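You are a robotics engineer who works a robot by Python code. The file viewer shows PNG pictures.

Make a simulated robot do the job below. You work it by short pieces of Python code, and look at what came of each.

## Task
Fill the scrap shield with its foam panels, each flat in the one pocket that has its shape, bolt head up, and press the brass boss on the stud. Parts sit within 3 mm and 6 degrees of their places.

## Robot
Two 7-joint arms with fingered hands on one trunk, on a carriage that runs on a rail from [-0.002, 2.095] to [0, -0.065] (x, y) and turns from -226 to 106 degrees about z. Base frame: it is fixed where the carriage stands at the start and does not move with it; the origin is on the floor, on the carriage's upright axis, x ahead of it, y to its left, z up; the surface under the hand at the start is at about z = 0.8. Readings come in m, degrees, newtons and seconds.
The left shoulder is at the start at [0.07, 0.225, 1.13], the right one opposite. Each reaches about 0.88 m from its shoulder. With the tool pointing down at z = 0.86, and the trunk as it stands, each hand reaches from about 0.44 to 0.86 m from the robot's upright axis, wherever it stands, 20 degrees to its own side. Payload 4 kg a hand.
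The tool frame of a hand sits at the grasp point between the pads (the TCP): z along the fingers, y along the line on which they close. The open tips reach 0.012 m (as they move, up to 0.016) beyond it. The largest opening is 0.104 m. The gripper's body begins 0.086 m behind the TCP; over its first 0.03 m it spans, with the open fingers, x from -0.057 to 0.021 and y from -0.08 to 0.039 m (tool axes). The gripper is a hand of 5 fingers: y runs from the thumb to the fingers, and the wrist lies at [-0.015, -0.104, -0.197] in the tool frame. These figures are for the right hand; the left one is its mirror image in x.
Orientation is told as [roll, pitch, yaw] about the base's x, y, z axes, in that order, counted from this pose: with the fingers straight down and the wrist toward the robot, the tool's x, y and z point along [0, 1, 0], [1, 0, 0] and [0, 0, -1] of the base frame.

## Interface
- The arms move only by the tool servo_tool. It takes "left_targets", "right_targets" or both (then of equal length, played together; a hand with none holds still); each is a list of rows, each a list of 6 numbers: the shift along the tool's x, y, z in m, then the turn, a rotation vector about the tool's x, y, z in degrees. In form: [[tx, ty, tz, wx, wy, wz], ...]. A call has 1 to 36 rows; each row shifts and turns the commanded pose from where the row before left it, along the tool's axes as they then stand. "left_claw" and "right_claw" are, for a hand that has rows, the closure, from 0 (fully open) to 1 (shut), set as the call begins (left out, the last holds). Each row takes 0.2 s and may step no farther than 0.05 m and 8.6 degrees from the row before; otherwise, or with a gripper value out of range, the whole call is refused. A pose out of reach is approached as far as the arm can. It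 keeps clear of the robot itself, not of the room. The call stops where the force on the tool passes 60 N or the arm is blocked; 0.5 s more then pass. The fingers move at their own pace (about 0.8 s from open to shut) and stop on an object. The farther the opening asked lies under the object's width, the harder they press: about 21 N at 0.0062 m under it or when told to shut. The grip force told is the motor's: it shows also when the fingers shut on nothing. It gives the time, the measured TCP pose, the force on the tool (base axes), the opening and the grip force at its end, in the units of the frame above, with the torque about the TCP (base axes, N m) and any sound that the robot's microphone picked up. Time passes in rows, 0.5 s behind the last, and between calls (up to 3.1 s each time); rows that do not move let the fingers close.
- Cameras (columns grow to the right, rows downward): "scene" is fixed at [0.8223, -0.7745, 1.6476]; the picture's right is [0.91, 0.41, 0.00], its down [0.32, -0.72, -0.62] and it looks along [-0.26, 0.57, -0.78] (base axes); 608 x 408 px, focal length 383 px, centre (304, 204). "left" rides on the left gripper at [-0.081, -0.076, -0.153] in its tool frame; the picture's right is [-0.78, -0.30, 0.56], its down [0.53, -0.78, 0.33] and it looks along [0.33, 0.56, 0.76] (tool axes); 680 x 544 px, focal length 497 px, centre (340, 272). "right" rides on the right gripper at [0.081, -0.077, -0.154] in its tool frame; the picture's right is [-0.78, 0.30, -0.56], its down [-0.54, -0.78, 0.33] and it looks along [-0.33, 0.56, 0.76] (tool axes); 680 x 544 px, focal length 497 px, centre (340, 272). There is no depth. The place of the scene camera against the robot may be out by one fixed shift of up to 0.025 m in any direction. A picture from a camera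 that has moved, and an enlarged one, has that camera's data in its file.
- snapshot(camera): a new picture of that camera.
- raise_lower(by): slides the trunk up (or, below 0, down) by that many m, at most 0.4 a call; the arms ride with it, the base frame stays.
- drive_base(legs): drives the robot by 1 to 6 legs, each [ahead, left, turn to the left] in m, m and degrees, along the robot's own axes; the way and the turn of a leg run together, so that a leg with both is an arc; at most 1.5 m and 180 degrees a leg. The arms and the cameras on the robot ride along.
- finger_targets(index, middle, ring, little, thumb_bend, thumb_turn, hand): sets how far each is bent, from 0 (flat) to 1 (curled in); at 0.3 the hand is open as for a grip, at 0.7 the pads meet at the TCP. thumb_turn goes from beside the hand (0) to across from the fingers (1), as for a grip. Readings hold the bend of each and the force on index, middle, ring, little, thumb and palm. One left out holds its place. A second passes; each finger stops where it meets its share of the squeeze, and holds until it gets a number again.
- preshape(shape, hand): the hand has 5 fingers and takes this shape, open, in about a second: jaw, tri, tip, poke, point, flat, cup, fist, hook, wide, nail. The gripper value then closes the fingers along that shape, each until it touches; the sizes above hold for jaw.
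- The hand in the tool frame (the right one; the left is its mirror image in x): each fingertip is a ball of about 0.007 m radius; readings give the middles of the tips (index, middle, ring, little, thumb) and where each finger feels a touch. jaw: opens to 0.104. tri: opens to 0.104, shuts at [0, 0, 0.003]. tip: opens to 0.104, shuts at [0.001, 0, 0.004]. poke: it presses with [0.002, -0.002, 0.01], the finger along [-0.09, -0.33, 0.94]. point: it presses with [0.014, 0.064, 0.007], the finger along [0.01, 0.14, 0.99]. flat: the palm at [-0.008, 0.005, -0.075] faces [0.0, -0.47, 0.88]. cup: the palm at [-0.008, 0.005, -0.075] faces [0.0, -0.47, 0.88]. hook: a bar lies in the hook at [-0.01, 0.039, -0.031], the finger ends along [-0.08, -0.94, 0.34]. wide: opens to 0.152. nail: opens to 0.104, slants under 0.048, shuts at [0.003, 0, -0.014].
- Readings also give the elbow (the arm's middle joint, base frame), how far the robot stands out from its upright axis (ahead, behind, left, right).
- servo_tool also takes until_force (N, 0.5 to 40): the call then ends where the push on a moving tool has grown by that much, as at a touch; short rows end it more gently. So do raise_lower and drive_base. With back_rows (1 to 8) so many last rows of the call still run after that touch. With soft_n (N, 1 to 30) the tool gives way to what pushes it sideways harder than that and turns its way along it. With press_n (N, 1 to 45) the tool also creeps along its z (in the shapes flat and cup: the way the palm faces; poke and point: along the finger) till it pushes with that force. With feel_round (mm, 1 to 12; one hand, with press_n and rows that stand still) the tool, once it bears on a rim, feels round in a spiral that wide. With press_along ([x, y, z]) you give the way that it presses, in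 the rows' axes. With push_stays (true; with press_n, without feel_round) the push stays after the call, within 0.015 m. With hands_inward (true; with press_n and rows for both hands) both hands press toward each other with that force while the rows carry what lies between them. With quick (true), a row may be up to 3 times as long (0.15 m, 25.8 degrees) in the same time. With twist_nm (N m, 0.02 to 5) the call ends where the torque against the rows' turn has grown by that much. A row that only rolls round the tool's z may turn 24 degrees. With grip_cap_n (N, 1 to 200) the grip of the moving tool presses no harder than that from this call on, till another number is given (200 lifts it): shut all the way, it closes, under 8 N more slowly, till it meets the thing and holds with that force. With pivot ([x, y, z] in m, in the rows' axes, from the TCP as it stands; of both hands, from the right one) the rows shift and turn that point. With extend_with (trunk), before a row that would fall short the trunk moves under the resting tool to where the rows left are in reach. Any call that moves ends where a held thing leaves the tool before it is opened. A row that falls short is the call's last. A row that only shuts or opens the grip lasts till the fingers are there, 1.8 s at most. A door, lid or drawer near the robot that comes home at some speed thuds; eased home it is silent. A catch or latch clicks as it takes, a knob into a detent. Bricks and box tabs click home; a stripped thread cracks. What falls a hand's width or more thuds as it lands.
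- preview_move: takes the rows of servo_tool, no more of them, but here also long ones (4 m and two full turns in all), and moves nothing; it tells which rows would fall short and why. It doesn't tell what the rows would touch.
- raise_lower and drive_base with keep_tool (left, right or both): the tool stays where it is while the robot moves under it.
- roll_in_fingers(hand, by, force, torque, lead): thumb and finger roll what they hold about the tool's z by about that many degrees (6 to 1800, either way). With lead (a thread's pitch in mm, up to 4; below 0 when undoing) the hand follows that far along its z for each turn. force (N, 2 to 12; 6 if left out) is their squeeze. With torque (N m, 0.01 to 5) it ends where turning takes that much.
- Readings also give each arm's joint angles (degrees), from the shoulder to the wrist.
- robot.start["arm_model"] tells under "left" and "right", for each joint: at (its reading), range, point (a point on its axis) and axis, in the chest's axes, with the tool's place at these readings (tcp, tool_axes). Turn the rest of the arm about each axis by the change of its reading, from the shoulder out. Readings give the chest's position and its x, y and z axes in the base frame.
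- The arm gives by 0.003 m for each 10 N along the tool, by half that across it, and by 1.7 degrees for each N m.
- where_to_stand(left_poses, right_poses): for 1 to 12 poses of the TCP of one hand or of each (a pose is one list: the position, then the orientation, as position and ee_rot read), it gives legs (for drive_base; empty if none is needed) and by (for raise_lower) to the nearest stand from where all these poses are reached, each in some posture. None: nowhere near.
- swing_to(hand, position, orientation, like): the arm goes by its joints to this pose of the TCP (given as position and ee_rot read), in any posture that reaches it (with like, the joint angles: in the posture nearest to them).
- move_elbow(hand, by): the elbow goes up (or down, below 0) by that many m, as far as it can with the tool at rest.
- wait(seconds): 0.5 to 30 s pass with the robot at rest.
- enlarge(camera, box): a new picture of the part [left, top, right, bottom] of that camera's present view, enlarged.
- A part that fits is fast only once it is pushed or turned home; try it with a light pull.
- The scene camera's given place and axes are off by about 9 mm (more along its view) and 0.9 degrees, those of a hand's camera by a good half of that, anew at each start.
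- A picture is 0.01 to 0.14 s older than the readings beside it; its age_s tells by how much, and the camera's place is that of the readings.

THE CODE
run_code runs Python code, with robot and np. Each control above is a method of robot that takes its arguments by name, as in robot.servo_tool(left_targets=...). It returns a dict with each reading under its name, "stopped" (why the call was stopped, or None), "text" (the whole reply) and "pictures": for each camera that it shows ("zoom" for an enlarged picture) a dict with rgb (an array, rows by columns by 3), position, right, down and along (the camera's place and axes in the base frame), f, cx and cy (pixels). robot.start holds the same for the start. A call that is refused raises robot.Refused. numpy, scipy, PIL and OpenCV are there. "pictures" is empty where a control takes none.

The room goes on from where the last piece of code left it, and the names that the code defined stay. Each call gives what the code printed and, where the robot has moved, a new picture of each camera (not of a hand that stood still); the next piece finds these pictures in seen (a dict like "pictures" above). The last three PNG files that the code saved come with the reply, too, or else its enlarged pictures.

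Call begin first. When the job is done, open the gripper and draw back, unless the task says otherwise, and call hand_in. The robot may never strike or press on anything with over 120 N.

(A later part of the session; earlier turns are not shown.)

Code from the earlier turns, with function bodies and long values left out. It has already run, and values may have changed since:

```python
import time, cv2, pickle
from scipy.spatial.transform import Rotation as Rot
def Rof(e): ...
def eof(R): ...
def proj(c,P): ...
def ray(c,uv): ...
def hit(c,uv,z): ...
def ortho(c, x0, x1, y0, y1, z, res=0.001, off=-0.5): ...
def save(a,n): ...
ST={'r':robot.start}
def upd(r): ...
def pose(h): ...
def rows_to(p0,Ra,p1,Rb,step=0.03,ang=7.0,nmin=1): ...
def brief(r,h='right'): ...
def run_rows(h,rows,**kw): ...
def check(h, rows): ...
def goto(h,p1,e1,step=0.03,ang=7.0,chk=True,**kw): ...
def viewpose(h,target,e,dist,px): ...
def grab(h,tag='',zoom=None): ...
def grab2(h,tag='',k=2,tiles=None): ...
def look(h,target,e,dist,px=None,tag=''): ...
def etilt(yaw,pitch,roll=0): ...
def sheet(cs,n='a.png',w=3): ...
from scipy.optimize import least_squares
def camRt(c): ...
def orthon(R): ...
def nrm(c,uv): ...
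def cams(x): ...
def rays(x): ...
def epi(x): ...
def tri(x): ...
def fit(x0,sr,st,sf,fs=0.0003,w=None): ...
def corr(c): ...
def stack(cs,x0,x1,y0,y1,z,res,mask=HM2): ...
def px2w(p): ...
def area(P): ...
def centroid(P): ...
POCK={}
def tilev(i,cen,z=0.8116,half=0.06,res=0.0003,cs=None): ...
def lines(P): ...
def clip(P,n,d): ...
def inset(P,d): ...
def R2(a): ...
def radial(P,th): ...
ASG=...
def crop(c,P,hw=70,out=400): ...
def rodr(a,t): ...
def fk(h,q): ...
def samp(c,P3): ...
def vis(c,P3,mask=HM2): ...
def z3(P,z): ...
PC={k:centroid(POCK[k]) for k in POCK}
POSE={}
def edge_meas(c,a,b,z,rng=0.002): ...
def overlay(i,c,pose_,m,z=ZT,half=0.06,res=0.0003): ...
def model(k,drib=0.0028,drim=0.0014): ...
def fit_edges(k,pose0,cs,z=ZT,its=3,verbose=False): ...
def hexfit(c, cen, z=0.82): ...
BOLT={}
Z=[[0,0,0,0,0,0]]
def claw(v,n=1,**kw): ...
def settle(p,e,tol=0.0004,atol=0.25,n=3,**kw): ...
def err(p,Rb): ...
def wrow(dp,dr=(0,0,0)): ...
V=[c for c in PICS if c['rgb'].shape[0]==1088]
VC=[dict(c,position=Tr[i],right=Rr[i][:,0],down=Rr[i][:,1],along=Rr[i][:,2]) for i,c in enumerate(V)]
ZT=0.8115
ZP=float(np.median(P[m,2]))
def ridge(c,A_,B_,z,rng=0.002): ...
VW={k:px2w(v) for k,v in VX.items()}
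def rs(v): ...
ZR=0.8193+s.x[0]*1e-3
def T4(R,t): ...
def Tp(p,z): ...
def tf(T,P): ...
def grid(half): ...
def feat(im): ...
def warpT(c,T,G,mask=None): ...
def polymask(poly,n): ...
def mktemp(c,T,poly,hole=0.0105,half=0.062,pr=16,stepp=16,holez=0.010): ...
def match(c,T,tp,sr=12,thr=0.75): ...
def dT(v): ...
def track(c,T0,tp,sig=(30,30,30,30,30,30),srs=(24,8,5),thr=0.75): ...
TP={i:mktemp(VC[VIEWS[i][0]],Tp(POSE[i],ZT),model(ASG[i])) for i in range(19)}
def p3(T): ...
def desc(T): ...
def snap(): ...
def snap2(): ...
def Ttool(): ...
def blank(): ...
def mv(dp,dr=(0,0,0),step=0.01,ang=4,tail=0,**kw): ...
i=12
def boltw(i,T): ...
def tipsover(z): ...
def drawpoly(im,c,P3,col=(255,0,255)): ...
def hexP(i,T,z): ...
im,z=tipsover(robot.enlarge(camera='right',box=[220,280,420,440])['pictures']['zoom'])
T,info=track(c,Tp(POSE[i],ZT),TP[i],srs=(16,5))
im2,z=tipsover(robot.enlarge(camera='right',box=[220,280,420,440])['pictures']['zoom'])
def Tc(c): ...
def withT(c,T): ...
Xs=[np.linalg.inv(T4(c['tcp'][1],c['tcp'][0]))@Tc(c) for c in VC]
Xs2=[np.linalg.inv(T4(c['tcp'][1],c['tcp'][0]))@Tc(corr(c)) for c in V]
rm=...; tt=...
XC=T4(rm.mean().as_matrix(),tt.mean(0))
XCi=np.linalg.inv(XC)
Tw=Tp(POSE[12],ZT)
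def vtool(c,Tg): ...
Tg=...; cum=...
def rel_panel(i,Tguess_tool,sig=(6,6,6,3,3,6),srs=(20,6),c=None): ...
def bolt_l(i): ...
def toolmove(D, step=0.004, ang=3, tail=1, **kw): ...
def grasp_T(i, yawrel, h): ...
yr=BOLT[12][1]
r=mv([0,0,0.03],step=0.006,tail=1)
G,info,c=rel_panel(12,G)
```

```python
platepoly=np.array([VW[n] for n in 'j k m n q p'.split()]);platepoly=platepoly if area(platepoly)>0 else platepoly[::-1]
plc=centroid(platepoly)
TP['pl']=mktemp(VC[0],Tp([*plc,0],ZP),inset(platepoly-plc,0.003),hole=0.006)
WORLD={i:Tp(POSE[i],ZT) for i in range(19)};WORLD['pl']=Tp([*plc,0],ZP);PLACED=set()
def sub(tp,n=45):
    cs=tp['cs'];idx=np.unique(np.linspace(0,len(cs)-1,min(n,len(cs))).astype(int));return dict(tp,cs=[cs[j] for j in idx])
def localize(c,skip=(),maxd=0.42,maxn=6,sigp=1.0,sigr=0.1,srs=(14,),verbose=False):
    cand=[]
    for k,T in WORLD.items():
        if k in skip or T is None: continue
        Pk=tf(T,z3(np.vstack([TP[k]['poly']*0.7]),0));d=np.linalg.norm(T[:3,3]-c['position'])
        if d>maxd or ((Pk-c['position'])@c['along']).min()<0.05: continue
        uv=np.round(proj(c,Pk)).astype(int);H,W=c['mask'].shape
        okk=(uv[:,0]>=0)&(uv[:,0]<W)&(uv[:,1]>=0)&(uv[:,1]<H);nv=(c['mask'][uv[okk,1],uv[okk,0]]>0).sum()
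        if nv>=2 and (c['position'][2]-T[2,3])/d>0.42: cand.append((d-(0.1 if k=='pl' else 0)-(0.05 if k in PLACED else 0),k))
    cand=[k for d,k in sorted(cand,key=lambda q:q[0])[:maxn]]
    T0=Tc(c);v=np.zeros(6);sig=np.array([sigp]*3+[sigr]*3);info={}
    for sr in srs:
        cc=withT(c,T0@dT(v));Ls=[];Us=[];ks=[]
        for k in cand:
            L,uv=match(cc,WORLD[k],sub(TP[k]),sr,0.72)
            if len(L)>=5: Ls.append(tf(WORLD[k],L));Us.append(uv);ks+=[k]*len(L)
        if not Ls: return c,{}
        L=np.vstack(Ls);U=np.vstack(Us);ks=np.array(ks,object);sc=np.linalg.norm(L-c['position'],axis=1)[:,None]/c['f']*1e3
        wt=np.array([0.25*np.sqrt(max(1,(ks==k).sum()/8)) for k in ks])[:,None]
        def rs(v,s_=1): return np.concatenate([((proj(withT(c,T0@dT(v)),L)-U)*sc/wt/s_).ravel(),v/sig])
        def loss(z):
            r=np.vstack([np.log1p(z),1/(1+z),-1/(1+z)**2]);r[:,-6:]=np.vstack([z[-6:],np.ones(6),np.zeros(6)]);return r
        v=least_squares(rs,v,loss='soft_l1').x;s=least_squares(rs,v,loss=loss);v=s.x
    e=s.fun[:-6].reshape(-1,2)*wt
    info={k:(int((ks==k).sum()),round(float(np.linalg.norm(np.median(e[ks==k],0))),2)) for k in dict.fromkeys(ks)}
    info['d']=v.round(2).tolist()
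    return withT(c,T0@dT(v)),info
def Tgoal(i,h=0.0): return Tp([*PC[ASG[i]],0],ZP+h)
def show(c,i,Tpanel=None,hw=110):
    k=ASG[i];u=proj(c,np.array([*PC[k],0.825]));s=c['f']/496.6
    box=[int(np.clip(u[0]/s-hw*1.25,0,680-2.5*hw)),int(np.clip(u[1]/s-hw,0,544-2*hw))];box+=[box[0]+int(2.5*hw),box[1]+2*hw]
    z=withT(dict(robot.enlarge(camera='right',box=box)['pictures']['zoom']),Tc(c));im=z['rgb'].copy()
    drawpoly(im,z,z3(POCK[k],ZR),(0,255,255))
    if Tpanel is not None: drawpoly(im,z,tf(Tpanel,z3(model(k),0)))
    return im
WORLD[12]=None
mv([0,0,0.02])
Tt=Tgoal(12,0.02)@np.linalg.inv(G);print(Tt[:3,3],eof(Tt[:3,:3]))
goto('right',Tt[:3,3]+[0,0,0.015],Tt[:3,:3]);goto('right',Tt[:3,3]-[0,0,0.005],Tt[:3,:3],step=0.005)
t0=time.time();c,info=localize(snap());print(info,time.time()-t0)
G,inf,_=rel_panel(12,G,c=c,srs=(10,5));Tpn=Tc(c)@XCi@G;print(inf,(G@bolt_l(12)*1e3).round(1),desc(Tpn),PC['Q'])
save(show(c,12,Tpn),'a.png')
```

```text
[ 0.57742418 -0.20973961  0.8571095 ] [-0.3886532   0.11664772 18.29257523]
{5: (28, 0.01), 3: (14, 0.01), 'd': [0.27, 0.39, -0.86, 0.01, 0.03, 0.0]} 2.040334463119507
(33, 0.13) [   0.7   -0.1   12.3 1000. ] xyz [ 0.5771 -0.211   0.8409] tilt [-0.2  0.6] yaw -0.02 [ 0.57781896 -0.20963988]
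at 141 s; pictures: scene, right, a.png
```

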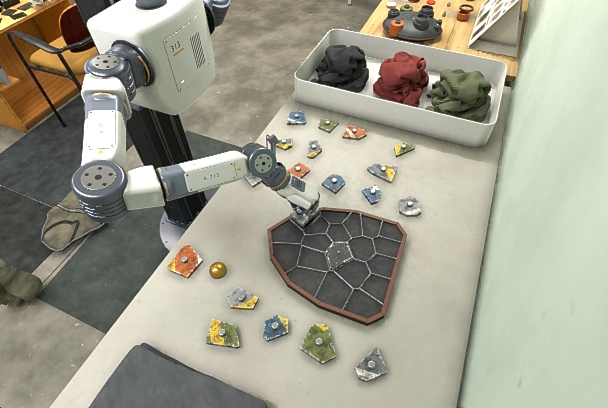

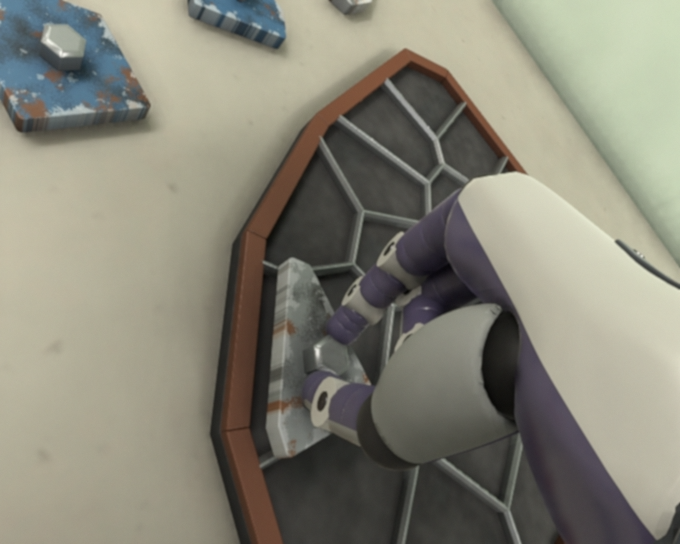

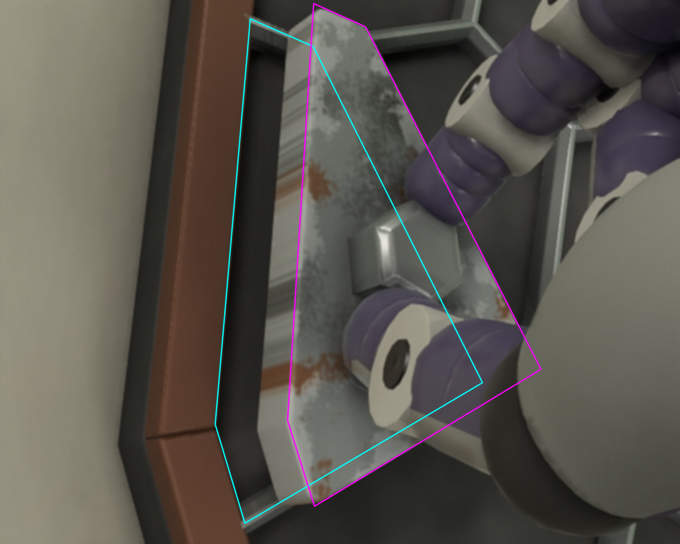

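```python
def measure(i,G,srs=(10,5)):
    c,info=localize(snap());G,inf,_=rel_panel(i,G,c=c,srs=srs);Tt=Tc(c)@XCi
    return G,Tt,c,info,inf
def perr(i,Tpn):
    g=Tgoal(i);return 'dxyz %s tilt %s yaw %.1f'%(((Tpn[:3,3]-g[:3,3])*1e3).round(1),np.degrees([Tpn[0,2],Tpn[1,2]]).round(1),p3(Tpn)[2])
Tt=Tc(c)@XCi
for h in(0.011,0.008):
    D=np.linalg.inv(Tt)@Tgoal(12,h)@np.linalg.inv(G);toolmove(D,step=0.003)
    G,Tt,c,info,inf=measure(12,G);print(info,inf,perr(12,Tt@G))
r=mv([0,0,-0.012],step=0.002,until_force=3);brief(r);print(r['right_finger forces'])
G,Tt,c,info,inf=measure(12,G);print(info,inf,perr(12,Tt@G),(G@bolt_l(12)*1e3).round(1))
save(show(c,12,Tt@G),'a.png')
```

```text
{5: (27, 0.02), 3: (11, 0.05), 'd': [-0.07, 0.86, -0.07, 0.01, 0.0, -0.04]} (33, 0.14) dxyz [-0.4 -0.7 10.6] tilt [0.1 0.4] yaw -0.2
{5: (27, 0.02), 3: (11, 0.05), 'd': [0.13, 0.99, 0.09, -0.04, 0.01, -0.02]} (31, 0.14) dxyz [-0.1  0.   8.2] tilt [-0.3  0.2] yaw -0.2
t 144.5 stop stopped in row 7 (right hand): the force on the tool changed by as much as was asked; the commanded pose now lies on the row's line, as far along as the tool got right [0.5779, -0.2101, 0.835] [-0.1, -0.3, 18.5] F [0.0, -0.2, 1.8] open 0.0164 grip 8.0
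[6.4, 0.0, 0.1, 0.1, 6.9, 0.0]
{5: (24, 0.01), 'd': [0.19, 1.26, -0.22, -0.04, 0.01, -0.02]} (37, 0.13) dxyz [-0.8  0.1 -1. ] tilt [-0.2  0.7] yaw -0.3 [   0.9   -0.4   11.6 1000. ]
at 144 s; pictures: scene, right, a.png
```

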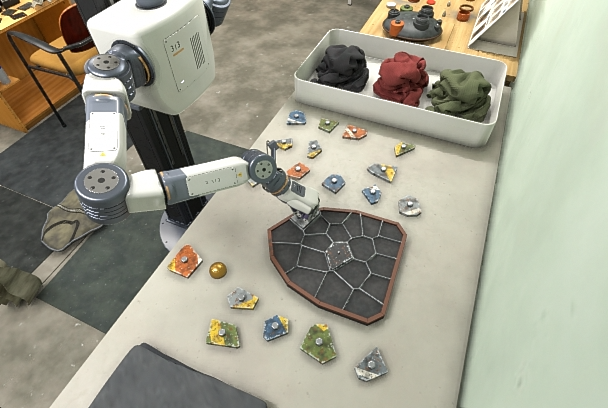

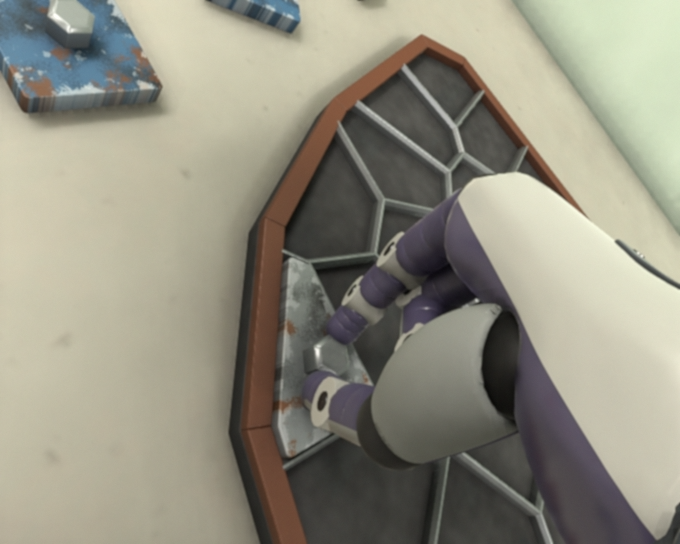

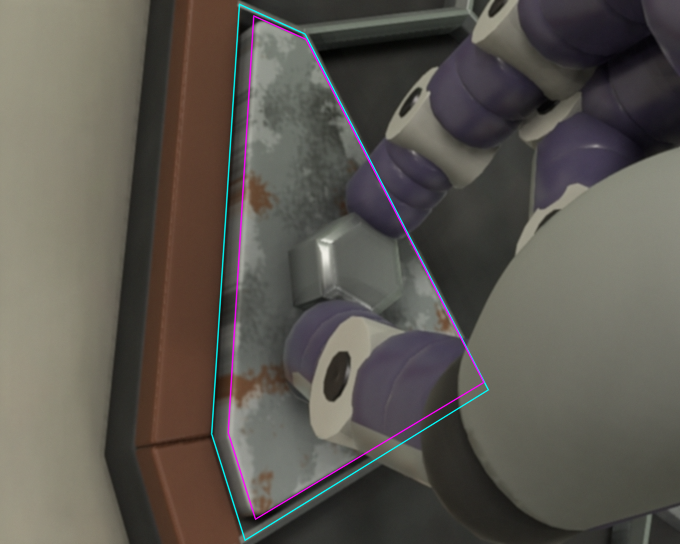

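```python
def release():
    r=claw(0.76,2);mv([0,0,0.012],step=0.004);return mv([0,0,0.06],step=0.02)
def verify(i,cs=None):
    c,info=localize(snap(),skip=(i,));T,inf=track(c,Tgoal(i),TP[i],sig=(6,6,6,5,5,6),srs=(16,6))
    print('verify',i,ASG[i],perr(i,T),inf,info);return T,c
r=release();brief(r)
T,c=verify(12)
mv([0,-0.04,0.05]);T,c=verify(12)
save(show(c,12,T,80),'a.png')
```

```text
t 147.9 stop None right [0.5765, -0.2078, 0.906] [0.0, -0.4, 18.5] F [-0.6, -0.5, -0.2] open 0.0266 grip 0.0
verify 12 Q dxyz [-0.7 -0.1 -1.3] tilt [ 0.  -0.2] yaw -0.1 (94, 0.06) {5: (32, 0.0), 3: (42, 0.04), 'd': [0.48, -0.08, -0.73, 0.01, 0.01, 0.05]}
verify 12 Q dxyz [-0.5  0.1 -2. ] tilt [ 0.1 -0.4] yaw -0.2 (91, 0.07) {'pl': (9, 0.06), 5: (12, 0.01), 'd': [-0.01, -0.2, -0.34, 0.03, -0.0, 0.03]}
at 150 s; pictures: scene, right, a.png
```

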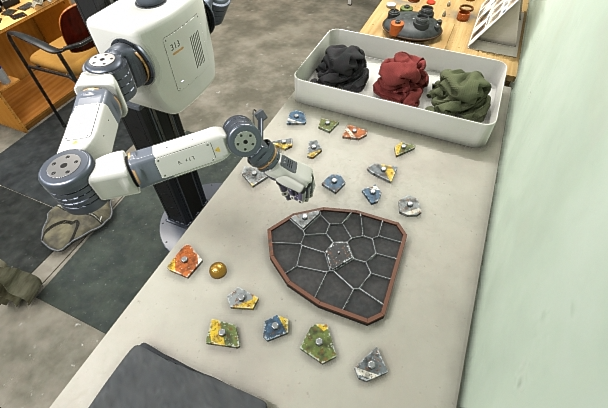

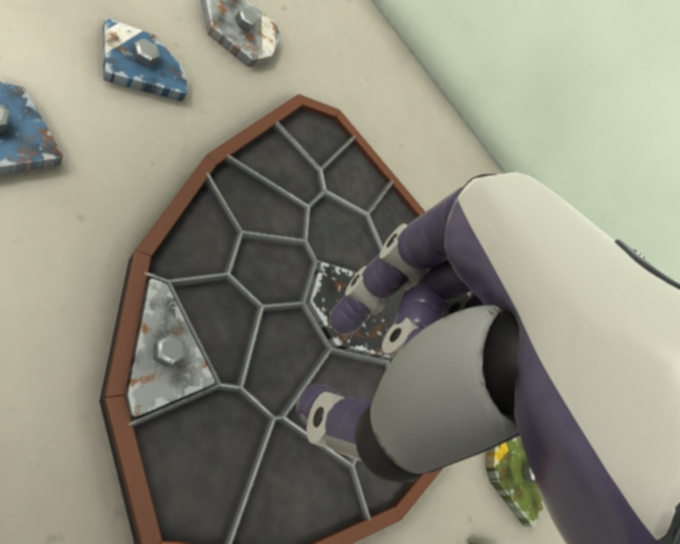

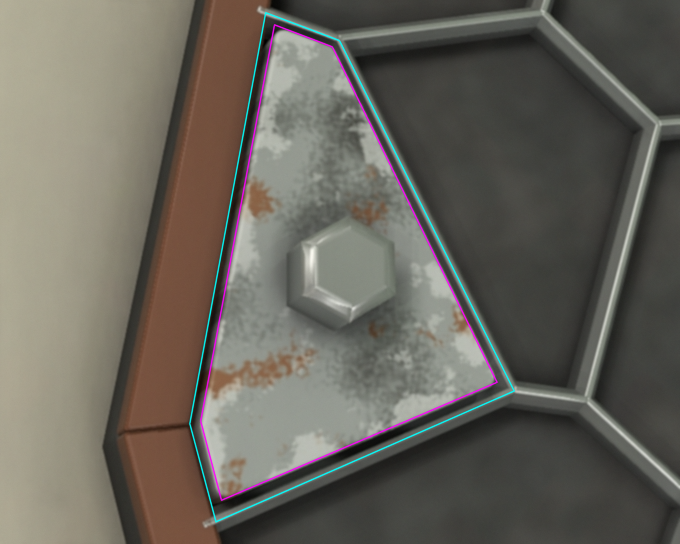

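```python
ZS_=0.8233
def Tgoal(i,h=0.0): return Tp([*PC[ASG[i]],0],ZS_+h)
WORLD[12]=Tp(p3(T)+[0,0,0],ZS_);WORLD[12][:2,3]=PC['Q']+[-0.0006,0];PLACED.add(12)
def yaw_now(): return ST['r']['right_ee_rot'][2]
def wrap(a): return (a+180)%360-180
def path_rows(wps,step=0.035,ang=8.0,start=None):
    # waypoints (pos, [roll,pitch,yaw]) with the yaw run through as given (no wrap)
    p0,Ra=pose('right');e0=np.array(ST['r']['right_ee_rot'],float);rows=[];R=Ra;p=p0
    for p1,e1 in wps:
        p1=np.array(p1,float);e1=np.array(e1,float)
        n=max(1,int(np.ceil(np.linalg.norm(p1-p0)/step)),int(np.ceil(np.linalg.norm(e1-e0)/ang)))
        for j in range(1,n+1):
            pn=p0+(p1-p0)*j/n;Rn=Rof(e0+(e1-e0)*j/n)
            rows.append([float(v) for v in list(R.T@(pn-p))+list(np.degrees(Rot.from_matrix(R.T@Rn).as_rotvec()))]);p,R=pn,Rn
        p0,e0=p1,e1
    return rows
def prev(wps):
    rows=path_rows(wps,step=0.12,ang=25)
    if len(rows)>36: rows=path_rows(wps,step=0.3,ang=45)
    r=robot.preview_move(right_targets=rows);t=r['text'].split('\n')[0]
    return 'every row is in reach' in t,t
def options(i):
    p=p3(WORLD[i]);dl=wrap(-p[2]);y0=(BOLT[i][1]+p[2])%60;out=[]
    for y in np.arange(y0-180,180,60):
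        for d in(dl,dl-360*np.sign(dl)):
            if abs(y)<=140 and abs(y+d)<=140: out.append((round(y,1),round(y+d,1)))
    return out
t0=time.time()
for i in range(19):
    if i in PLACED: continue
    p=WORLD[i][:2,3];g=PC[ASG[i]];res=[]
    for y,y2 in options(i):
        a=prev([([*p,0.9],[0,0,y]),([*p,0.823],[0,0,y])])[0];b=prev([([*g,0.9],[0,0,y2]),([*g,0.834],[0,0,y2])])[0]
        res.append('%d%s>%d%s'%(y,'+' if a else 'x',y2,'+' if b else 'x'))
    print(i,ASG[i],p.round(2),g.round(2),res)
print(time.time()-t0)
```

```text
0 I [ 0.83 -0.04] [ 0.75 -0.24] ['-84x>106x', '35x>-133x', '95x>-73+']
1 H [0.75 0.19] [ 0.65 -0.17] ['-130x>12+', '-70x>72+', '-10x>132x', '109x>-107+']
2 L [0.72 0.06] [ 0.65 -0.37] ['-129x>-130+', '-69x>-70+', '-9+>-10+', '50+>49+', '110x>109x']
3 A [ 0.72 -0.04] [ 0.8  -0.16] ['-87x>-42x', '-27+>17+', '32+>77x', '92x>137x']
4 E [0.58 0.2 ] [ 0.8  -0.38] ['-115x>-126x', '-55x>-66x', '4+>-6+', '64+>53x', '124x>113x']
5 C [ 0.6  -0.04] [ 0.81 -0.27] ['-106+>3+', '-46+>63x', '13+>123x', '133+>-116x']
6 D [0.48 0.2 ] [ 0.82 -0.33] ['0+>-94x', '60+>-34+', '120+>25x']
7 G [0.48 0.07] [ 0.71 -0.17] ['-126x>58+', '-66+>118x', '54+>-121x', '114+>-61+']
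8 B [ 0.48 -0.04] [ 0.81 -0.21] ['-73+>-139x', '-13+>-79x', '47+>-19+', '107+>40x']
9 J [0.37 0.19] [ 0.76 -0.31] ['-41x>-88x', '18+>-28+', '78+>31+', '138+>91x']
10 P [0.38 0.06] [ 0.62 -0.22] ['-114x>-78+', '-54+>-18+', '5+>41+', '65+>101+']
11 S [ 0.36 -0.11] [ 0.58 -0.33] ['-138x>-5+', '-78x>54+', '-18x>114+', '101+>-125+']
13 F [ 0.86 -0.51] [ 0.75 -0.16] ['-101x>-51+', '-41x>8+', '18x>68x', '78x>128x']
14 R [ 0.74 -0.5 ] [ 0.55 -0.27] ['20x>-87+', '80x>-27+']
15 O [ 0.64 -0.51] [ 0.68 -0.22] ['-116+>-23+', '-56+>36+', '3+>96+']
16 N [ 0.53 -0.48] [ 0.64 -0.26] ['-125+>62+', '-65+>122+', '54+>-117+', '114+>-57+']
17 M [ 0.53 -0.57] [ 0.65 -0.32] ['-87+>-92+', '-27+>-32+', '32+>27+', '92x>87+']
18 K [ 0.35 -0.45] [ 0.73 -0.38] ['-98+>-97+', '-38+>-37+', '21+>22+', '81+>82x']
30.75131058692932
at 150 s; pictures: scene
```

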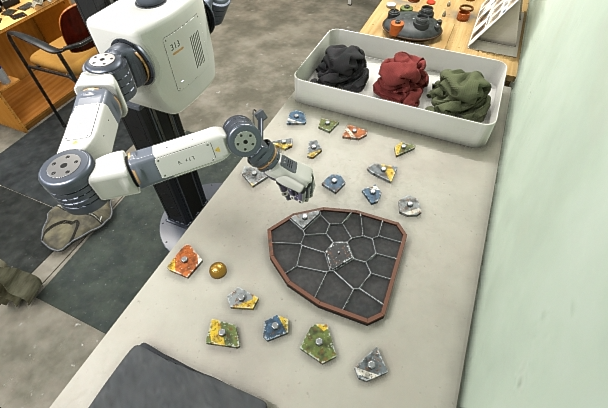

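```python
HELD={}
def travel(wps,step=0.035,ang=8.0):
    ok,t=prev(wps)
    if not ok: raise RuntimeError(t)
    r=run_rows('right',path_rows(wps,step,ang))
    if r['stopped']: raise RuntimeError(r['stopped'])
    return r
ZTR=0.90
def up_first():
    p=pose('right')[0];return [] if p[2]>ZTR-0.01 else [([p[0],p[1],ZTR],ST['r']['right_ee_rot'])]
def pick(i,yaw,via=()):
    Tw=WORLD[i];b=(Tw@bolt_l(i))[:3];yr=yaw-p3(Tw)[2];yr=BOLT[i][1]+60*round((yr-BOLT[i][1])/60);yaw=yr+p3(Tw)[2]
    ok,t=prev(up_first()+list(via)+[([b[0],b[1],ZTR],[0,0,yaw]),([b[0],b[1],b[2]+0.01],[0,0,yaw])])
    if not ok: raise RuntimeError(t)
    if abs(ST['r']['right_opening']-0.026)>0.004: claw(0.76,1)
    travel(up_first()+list(via)+[([b[0],b[1],ZTR],[0,0,yaw])]);goto('right',[b[0],b[1],b[2]+0.036],[0,0,yaw],step=0.018,chk=False)
    G=np.linalg.inv(Ttool())@Tw
    for k in range(4):
        G,info,c=rel_panel(i,G,sig=(6,6,3,0.4,0.4,6));D=G@grasp_T(i,yr,0.026)
        if info[0]<12: raise RuntimeError('panel not seen %s'%(info,))
        if k>0 and np.linalg.norm(D[:2,3])<0.0009: break
        toolmove(D);G=np.linalg.inv(D)@G
    h=(G@bolt_l(i))[2]
    r=upd(robot.servo_tool(right_targets=[[0,0,(h-0.0085)/9,0,0,0]]*9,until_force=2))
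    G[2,3]-=h-0.012;G,info,c=rel_panel(i,G,sig=(6,6,3,1,1,6),srs=(14,5));bl=(G@bolt_l(i))[:3]
    print('down',i,'touch' if r['stopped'] else 'no touch',r['right_position'],info,(bl*1e3).round(1))
    if bl[2]>0.0142 or abs(bl[0])>0.003 or abs(bl[1])>0.004: raise RuntimeError('bad approach')
    r=claw(1.0,1,grip_cap_n=8)
    if not 0.0125<r['right_opening']<0.0195: raise RuntimeError('bad grip %s'%r['right_opening'])
    r=mv([0,0,0.024],step=0.006,tail=1)
    G,info,c=rel_panel(i,G,srs=(14,5));bl=(G@bolt_l(i))[:3];print('held',r['right_opening'],r['right_finger forces'],info,(bl*1e3).round(1),desc(Ttool()@G))
    if info[0]<12 or bl[2]>0.016: raise RuntimeError('not held')
    WORLD[i]=None;HELD.update(i=i,G=G);return G
def near_yaw(e,yaw): return [e[0],e[1],yaw+wrap(e[2]-yaw)]
def carry(i,Tg,yaw,via=()):
    Tt=Tg@np.linalg.inv(HELD['G']);p=Tt[:3,3];e=near_yaw(eof(Tt[:3,:3]),yaw)
    ok,t=prev(up_first()+list(via)+[([p[0],p[1],ZTR],e),(p-[0,0,0.002],e)])
    if not ok: raise RuntimeError(t)
    travel(up_first()+list(via)+[([p[0],p[1],ZTR],e)],step=0.03,ang=7);goto('right',p+[0,0,0.024],e,step=0.014,chk=False)
def insert(i):
    G=HELD['G'];hs=[0.014,0.0085,0.0085,0.0085,0.0085]
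    G,Tt,c,info,inf=measure(i,G,srs=(14,5));print('hover',perr(i,Tt@G),inf,info)
    for n,h in enumerate(hs):
        if inf[0]<12: raise RuntimeError('lost')
        D=np.linalg.inv(Tt)@Tgoal(i,h)@np.linalg.inv(G);r=toolmove(D,step=0.003,until_force=4)
        G,Tt,c,info,inf=measure(i,G,srs=(6,));E=np.linalg.inv(Tgoal(i))@Tt@G;print(' ',perr(i,Tt@G),inf,info,r['stopped'] or '')
        if n>=1 and np.linalg.norm(E[:2,3])<0.00075 and abs(p3(E)[2])<0.7: break
    r=mv([0,0,-(E[2,3]+0.004)],step=0.002,until_force=3)
    G,Tt,c,info,inf=measure(i,G,srs=(10,5));E=np.linalg.inv(Tgoal(i))@Tt@G;HELD['G']=G
    print('set',perr(i,Tt@G),inf,'touch' if r['stopped'] else 'no touch',r['right_position'],r['right_ft_force'])
    return E[2,3]<0.0014 and np.degrees(np.linalg.norm(E[:2,2]))<2.0,c,Tt@G
RESULT={}
def finish(i):
    release();HELD.clear();T,c=verify(i);RESULT[i]=T
    # landmark: project onto the known seat height along the sight line
    q=hit(c,proj(c,T[:3,3]),ZS_);WORLD[i]=Tp([q[0],q[1],p3(T)[2]],ZS_);PLACED.add(i);return T,c
def place(i,yaw,via=()):
    carry(i,Tgoal(i),yaw,via);ok,c,Tpn=insert(i)
    if not ok:
        save(show(c,i,Tpn),'a.png');raise RuntimeError('not seated')
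    T,c=finish(i);return show(c,i,T,80)
pick(18,-38);save(place(18,-37),'a.png')
```

```text
down 18 touch [0.3467, -0.4488, 0.8226] (66, 0.1) [ 0.5 -0.5 12.1]
Traceback (most recent call last):
  File "code35", line 63, in <module>
    pick(18,-38);save(place(18,-37),'a.png')
    ~~~~^^^^^^^^
  File "code35", line 30, in pick
    if not 0.0125<r['right_opening']<0.0195: raise RuntimeError('bad grip %s'%r['right_opening'])
                                             ^^^^^^^^^^^^^^^^^^^^^^^^^^^^^^^^^^^^^^^^^^^^^^^^^^^^
RuntimeError: bad grip 0.012
at 158 s; pictures: scene, right
```

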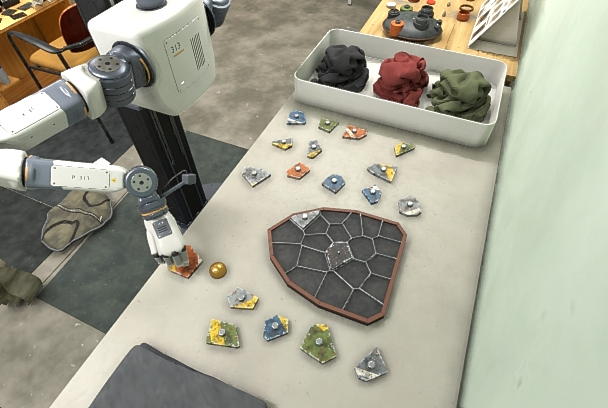

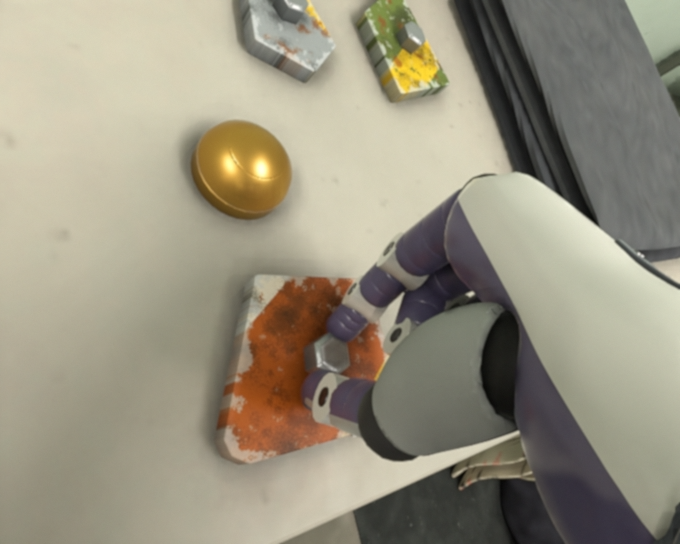

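```python
print(ST['r']['right_finger forces'],ST['r']['right_fingertips'],ST['r']['right_grip_force'],ST['r']['right_ft_force'])
r=upd(robot.wait(seconds=0.6));brief(r);print(r['right_finger forces'],r['right_fingertips'])
G=np.linalg.inv(Ttool())@WORLD[18];G,info,c=rel_panel(18,G);print(info,G@bolt_l(18)*1e3,desc(Ttool()@G))
save(robot.enlarge(camera='right',box=[220,280,420,440])['pictures']['zoom']['rgb'],'a.png')
```

```text
[7.3, 0.0, 0.0, 0.0, 6.7, 0.0] [[0.0007, 0.015, 0.0033], [-0.0089, -0.0032, -0.0481], [-0.025, -0.0072, -0.0574], [-0.0355, -0.0083, -0.0626], [-0.0003, -0.0132, 0.003]] 7.9 [0.9, 0.1, 1.7]
t 158.9 stop None right [0.3467, -0.4489, 0.8226] [0.4, -0.2, -38.5] F [0.1, -0.4, 0.9] open 0.0122 grip 8.4
[9.2, 0.0, 0.1, 0.0, 7.9, 0.0] [[0.0012, 0.0137, 0.0046], [-0.0097, -0.004, -0.054], [-0.0249, -0.007, -0.0623], [-0.0356, -0.0074, -0.0667], [-0.0003, -0.0132, 0.003]]
(69, 0.08) [   1.09577652    0.63662489   12.22626857 1000.        ] xyz [ 0.3479 -0.4477  0.8104] tilt [-0.  -0.1] yaw -0.94
at 159 s; pictures: scene, a.png
```

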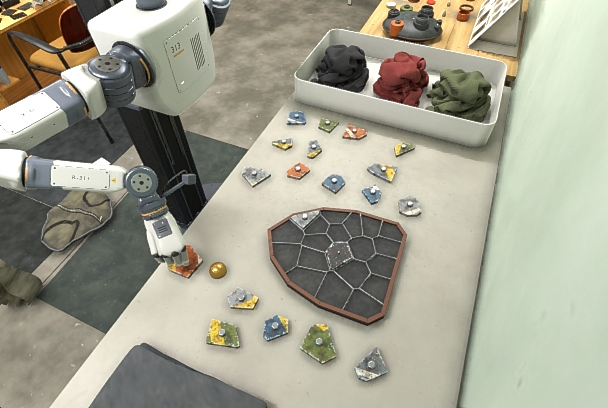

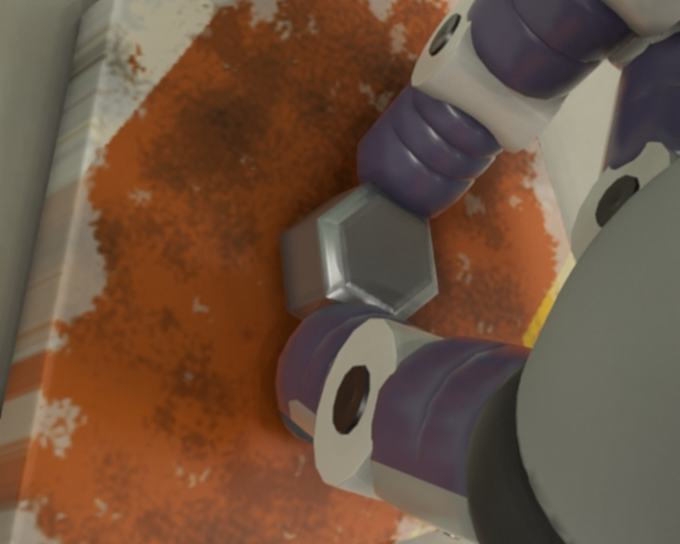

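```python
def lift(i,G):
    r=mv([0,0,0.024],step=0.006,tail=1)
    G,info,c=rel_panel(i,G,srs=(14,5));bl=(G@bolt_l(i))[:3];print('held',r['right_opening'],r['right_finger forces'],info,(bl*1e3).round(1),desc(Ttool()@G))
    if info[0]<12 or bl[2]>0.016: raise RuntimeError('not held')
    WORLD[i]=None;HELD.update(i=i,G=G);return G
def pick(i,yaw,via=()):
    Tw=WORLD[i];b=(Tw@bolt_l(i))[:3];yr=yaw-p3(Tw)[2];yr=BOLT[i][1]+60*round((yr-BOLT[i][1])/60);yaw=yr+p3(Tw)[2]
    ok,t=prev(up_first()+list(via)+[([b[0],b[1],ZTR],[0,0,yaw]),([b[0],b[1],b[2]+0.01],[0,0,yaw])])
    if not ok: raise RuntimeError(t)
    if abs(ST['r']['right_opening']-0.026)>0.004: claw(0.76,1)
    travel(up_first()+list(via)+[([b[0],b[1],ZTR],[0,0,yaw])]);goto('right',[b[0],b[1],b[2]+0.036],[0,0,yaw],step=0.018,chk=False)
    G=np.linalg.inv(Ttool())@Tw
    for k in range(4):
        G,info,c=rel_panel(i,G,sig=(6,6,3,0.4,0.4,6));D=G@grasp_T(i,yr,0.026)
        if info[0]<12: raise RuntimeError('panel not seen %s'%(info,))
        if k>0 and np.linalg.norm(D[:2,3])<0.0009: break
        toolmove(D);G=np.linalg.inv(D)@G
    h=(G@bolt_l(i))[2]
    r=upd(robot.servo_tool(right_targets=[[0,0,(h-0.0085)/9,0,0,0]]*9,until_force=2))
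    G[2,3]-=h-0.012;G,info,c=rel_panel(i,G,sig=(6,6,3,1,1,6),srs=(14,5));bl=(G@bolt_l(i))[:3]
    print('down',i,'touch' if r['stopped'] else 'no touch',r['right_position'],info,(bl*1e3).round(1))
    if bl[2]>0.0142 or abs(bl[0])>0.003 or abs(bl[1])>0.004: raise RuntimeError('bad approach')
    r=claw(1.0,1,grip_cap_n=8)
    if not 0.0095<r['right_opening']<0.0205: raise RuntimeError('bad grip %s'%r['right_opening'])
    return lift(i,G)
lift(18,G);save(place(18,-37),'a.png')
```

```text
held 0.0122 [7.7, 0.1, 0.0, 0.0, 7.9, 0.0] (68, 0.08) [ 1.2  0.6 12.4] xyz [ 0.3475 -0.4478  0.8354] tilt [ 0.1 -0.5] yaw 0.51
hover dxyz [-0.8 -1.9 24. ] tilt [0.2 0.1] yaw -1.2 (72, 0.08) {'pl': (18, 0.05), 15: (19, 0.04), 13: (43, 0.04), 'd': [-0.94, -0.09, -0.45, -0.03, -0.04, 0.03]}
  dxyz [ 0.5  1.2 13.6] tilt [-0.3 -0.1] yaw 0.4 (74, 0.07) {'pl': (23, 0.05), 15: (11, 0.02), 13: (43, 0.03), 'd': [0.74, 0.61, 0.14, 0.08, -0.04, -0.07]} 
  dxyz [-0.6 -0.2  9. ] tilt [0.3 0.1] yaw -0.2 (70, 0.08) {'pl': (21, 0.06), 15: (7, 0.1), 13: (43, 0.04), 'd': [0.31, -0.56, -1.06, -0.03, 0.02, 0.01]} 
set dxyz [-0.1  0.3  0.3] tilt [-0.2  0. ] yaw -0.3 (75, 0.07) touch [0.7243, -0.3789, 0.8358] [0.7, 1.1, 0.1]
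verify 18 K dxyz [0.  0.2 0.1] tilt [-0.1 -0.1] yaw -0.3 (199, 0.08) {'pl': (21, 0.06), 15: (25, 0.03), 13: (45, 0.05), 'd': [0.99, 0.15, 0.05, 0.0, 0.03, 0.0]}
at 173 s; pictures: scene, right, a.png
```

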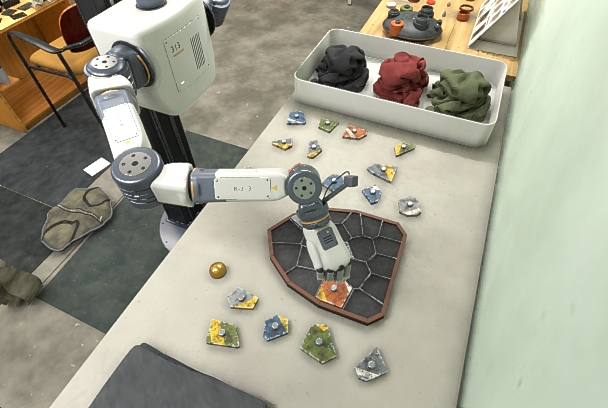

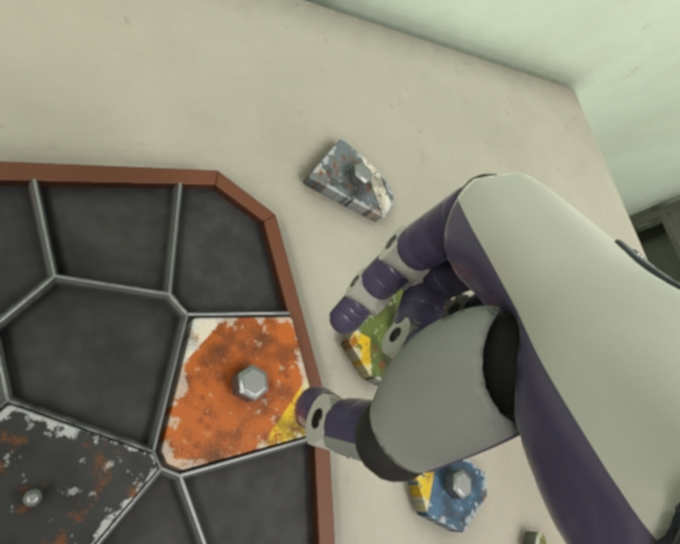

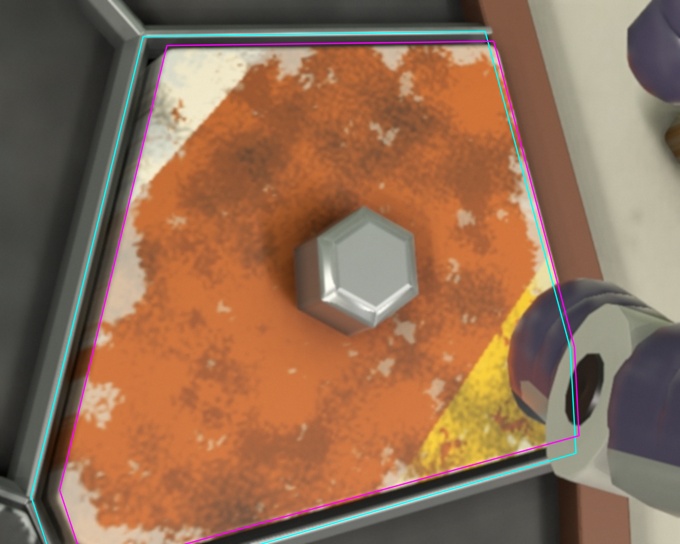

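```python
pick(17,-27);a=place(17,-32)
pick(15,-56);b=place(15,36)
save(np.hstack([a,b]),'a.png')
```

```text
down 17 touch [0.5353, -0.5747, 0.8231] (73, 0.1) [ 0.9 -2.3 12.2]
held 0.0118 [7.8, 0.0, 0.1, 0.0, 7.5, 0.1] (78, 0.09) [ 1.3 -3.3 12.3] xyz [ 0.5337 -0.5713  0.835 ] tilt [ 0.2 -0.3] yaw 6.67
hover dxyz [ 0.6 -1.7 24.4] tilt [-0.2  0.5] yaw -0.3 (82, 0.1) {'pl': (45, 0.02), 18: (25, 0.04), 'd': [0.46, 0.29, 0.5, -0.03, 0.02, 0.01]}
  dxyz [-0.  -2.2 14.2] tilt [ 0.4 -0.5] yaw -1.1 (81, 0.09) {'pl': (45, 0.03), 18: (28, 0.04), 'd': [-0.16, -0.68, 0.33, 0.02, -0.02, -0.0]} 
  dxyz [0.8 0.2 7.9] tilt [-0.3 -0.2] yaw -0.1 (83, 0.09) {'pl': (45, 0.03), 18: (25, 0.04), 'd': [0.82, -0.31, 0.57, 0.0, 0.02, 0.02]} 
  dxyz [0.6 0.1 8.3] tilt [0.2 0.1] yaw 0.4 (81, 0.09) {'pl': (45, 0.03), 18: (23, 0.04), 'd': [0.54, -0.24, 0.81, 0.0, 0.01, 0.01]} 
set dxyz [-1.   0.8  0.1] tilt [ 0.2 -0. ] yaw -0.0 (84, 0.08) touch [0.6475, -0.32, 0.8358] [-0.1, -0.7, 0.1]
verify 17 M dxyz [-1.   0.8  0. ] tilt [ 0.1 -0.2] yaw 0.0 (173, 0.07) {'pl': (45, 0.03), 18: (34, 0.03), 16: (18, 0.02), 'd': [0.58, -0.48, 1.51, 0.11, 0.01, 0.11]}
down 15 touch [0.6356, -0.512, 0.8228] (39, 0.06) [ 0.5 -0.5 11.8]
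held 0.0185 [5.8, 0.0, 0.1, 0.1, 5.7, 0.1] (37, 0.05) [ 0.5 -0.5 12.2] xyz [ 0.6343 -0.5103  0.836 ] tilt [-0.9  2.6] yaw -91.39
hover dxyz [-0.6  0.2 22.3] tilt [0.5 0.4] yaw -0.6 (40, 0.05) {12: (21, 0.12), 'pl': (16, 0.13), 3: (33, 0.07), 0: (29, 0.03), 'd': [-0.14, -0.14, -0.25, 0.14, -0.04, 0.03]}
  dxyz [ 0.7 -0.3 13.8] tilt [0.1 0.3] yaw -0.1 (39, 0.05) {12: (20, 0.11), 'pl': (16, 0.11), 3: (29, 0.06), 0: (29, 0.06), 'd': [-0.13, 1.09, -0.46, 0.01, -0.01, 0.0]} 
  dxyz [-0.1  0.7  8.7] tilt [-0.2 -0.4] yaw -0.1 (40, 0.05) {12: (20, 0.12), 'pl': (16, 0.11), 3: (29, 0.05), 0: (29, 0.04), 'd': [0.53, 0.51, 0.05, 0.02, -0.03, 0.03]} 
set dxyz [ 0.3 -0.   2.9] tilt [ 2.  -2.9] yaw -0.1 (39, 0.05) touch [0.6773, -0.2158, 0.8383] [2.1, -2.6, 1.3]
Traceback (most recent call last):
  File "code38", line 3, in <module>
    pick(15,-56);b=place(15,36)
                   ~~~~~^^^^^^^
  File "code35", line 61, in place
    save(show(c,i,Tpn),'a.png');raise RuntimeError('not seated')
                                ^^^^^^^^^^^^^^^^^^^^^^^^^^^^^^^^
RuntimeError: not seated
at 210 s; pictures: scene, right, a.png
```

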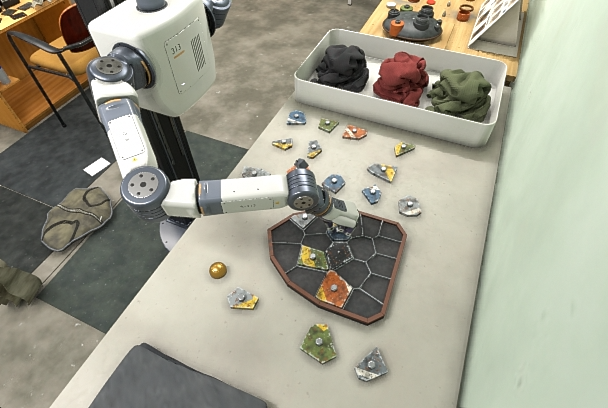

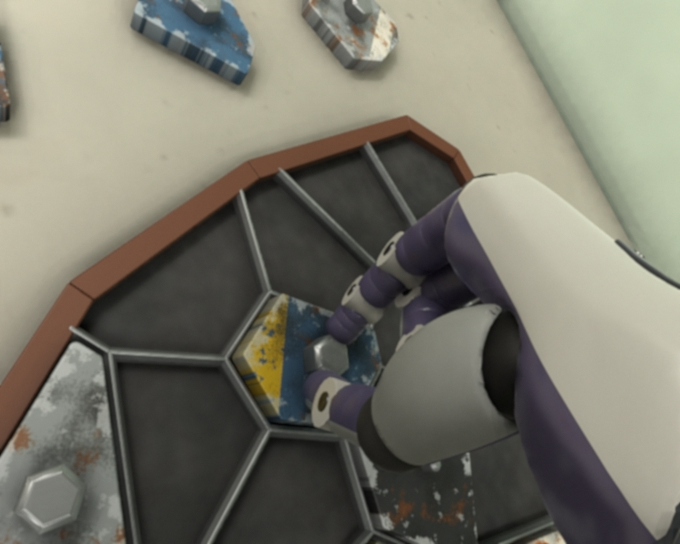

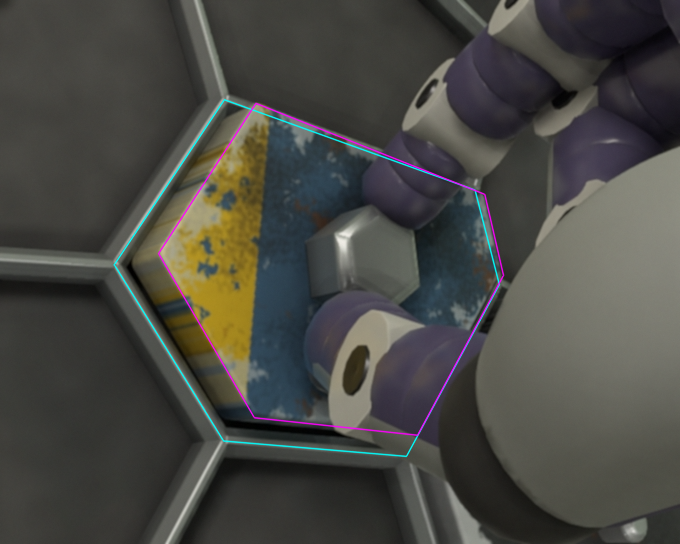

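```python
def reseat(i,n=3):
    G=HELD['G']
    for k in range(n):
        G,Tt,c,info,inf=measure(i,G,srs=(10,5));E=np.linalg.inv(Tgoal(i))@Tt@G;HELD['G']=G
        tilt=np.degrees(np.linalg.norm(E[:2,2]));print('re',perr(i,Tt@G),inf,ST['r']['right_ft_force'])
        if E[2,3]<0.0012 and tilt<1.8: return True,c,Tt@G
        if k==n-1: break
        d=-(E[:2,3]-0.011*E[:2,2])*0.7
        if tilt>1.2: d=d+0.0007*E[:2,2]/np.linalg.norm(E[:2,2])
        mv([d[0],d[1],0.0005],dr=[0,0,-p3(E)[2]*0.7],tail=1)
        mv([0,0,-(E[2,3]+0.004)],step=0.001,until_force=3)
    return False,c,Tt@G
ok,c,Tpn=reseat(15);print(ok)
if ok: T,c=finish(15);save(show(c,15,T,80),'a.png')
else: save(show(c,15,Tpn),'a.png')
```

```text
re dxyz [ 0.3 -0.   3. ] tilt [ 2.  -2.8] yaw -0.2 (39, 0.05) [2.1, -2.6, 1.3]
re dxyz [-0.1  0.   0.2] tilt [0.2 0.1] yaw 1.7 (40, 0.04) [1.0, -0.6, 1.0]
True
verify 15 O dxyz [ 0.2 -0.  -0.5] tilt [-0.1  0.2] yaw 1.7 (89, 0.07) {'pl': (22, 0.35), 12: (23, 0.37), 3: (45, 0.14), 0: (42, 0.05), 'd': [0.62, 1.45, 1.03, 0.05, -0.02, -0.04]}
at 216 s; pictures: scene, right, a.png
```

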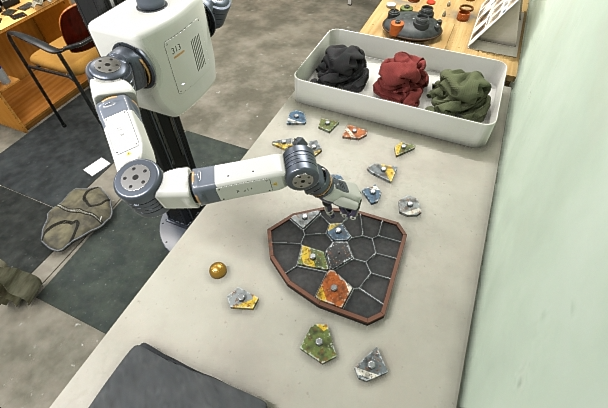

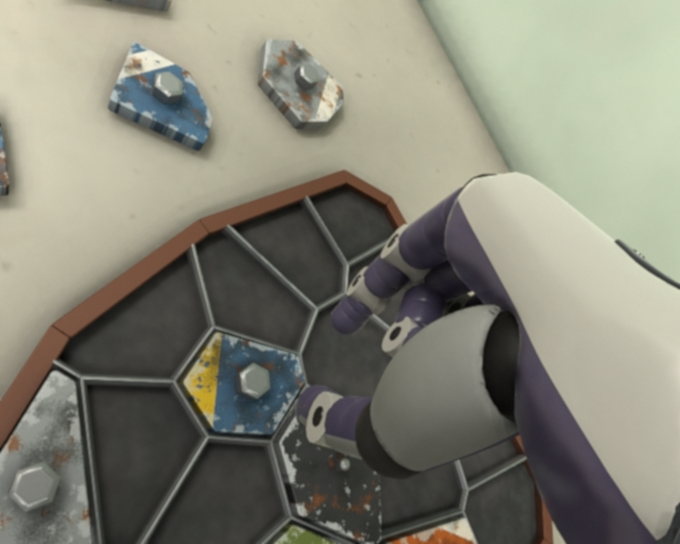

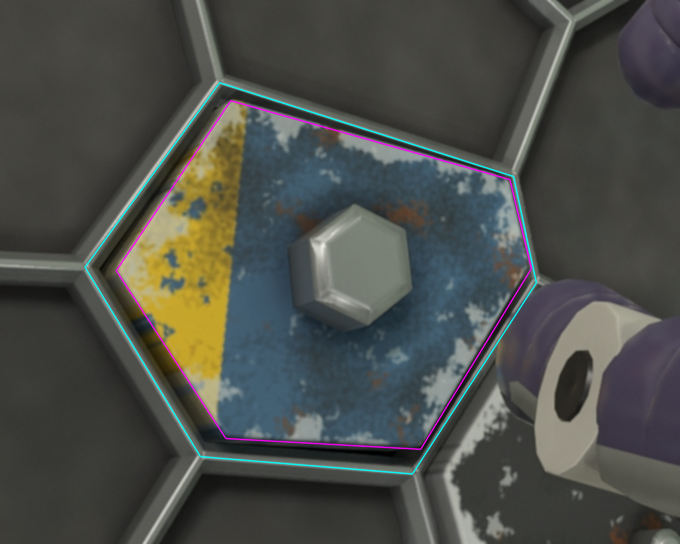

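```python
def shield_check(c):
    c1,info=localize(c,skip=tuple(PLACED)+('pl',),maxd=0.6,maxn=8);print('table',info)
    for k in['pl']+sorted(PLACED):
        T,inf=track(c1,WORLD[k],sub(TP[k],80),sig=(6,6,0.05,0.05,0.05,6),srs=(10,4))
        if inf[0]>8: print(k,((p3(T)-p3(WORLD[k]))*[1e3,1e3,1]).round(2),inf)
    return c1
for tg,e in(([0.68,-0.18,0.82],[0,5,10]),([0.68,-0.38,0.82],[0,5,-45])):
    p=viewpose('right',tg,e,0.40,(200,240));travel([(p,e)]);c1=shield_check(snap2())
blank()
```

```text
table {3: (44, 0.03), 0: (37, 0.04), 'd': [0.4, -0.01, -0.59, 0.03, 0.05, 0.03]}
pl [-0.1   0.32  0.08] (62, 0.03)
12 [-0.4   0.01  0.06] (78, 0.05)
15 [-0.19  0.05 -0.01] (73, 0.06)
17 [0.1  0.2  0.16] (44, 0.05)
table {16: (13, 0.09), 14: (45, 0.04), 13: (45, 0.03), 'd': [-0.24, -1.27, 0.5, 0.15, -0.03, -0.23]}
pl [-0.03  0.61 -0.01] (68, 0.04)
17 [0.08 0.6  0.02] (79, 0.03)
18 [ 0.3   0.4  -0.02] (74, 0.07)
at 220 s; pictures: scene, right
```

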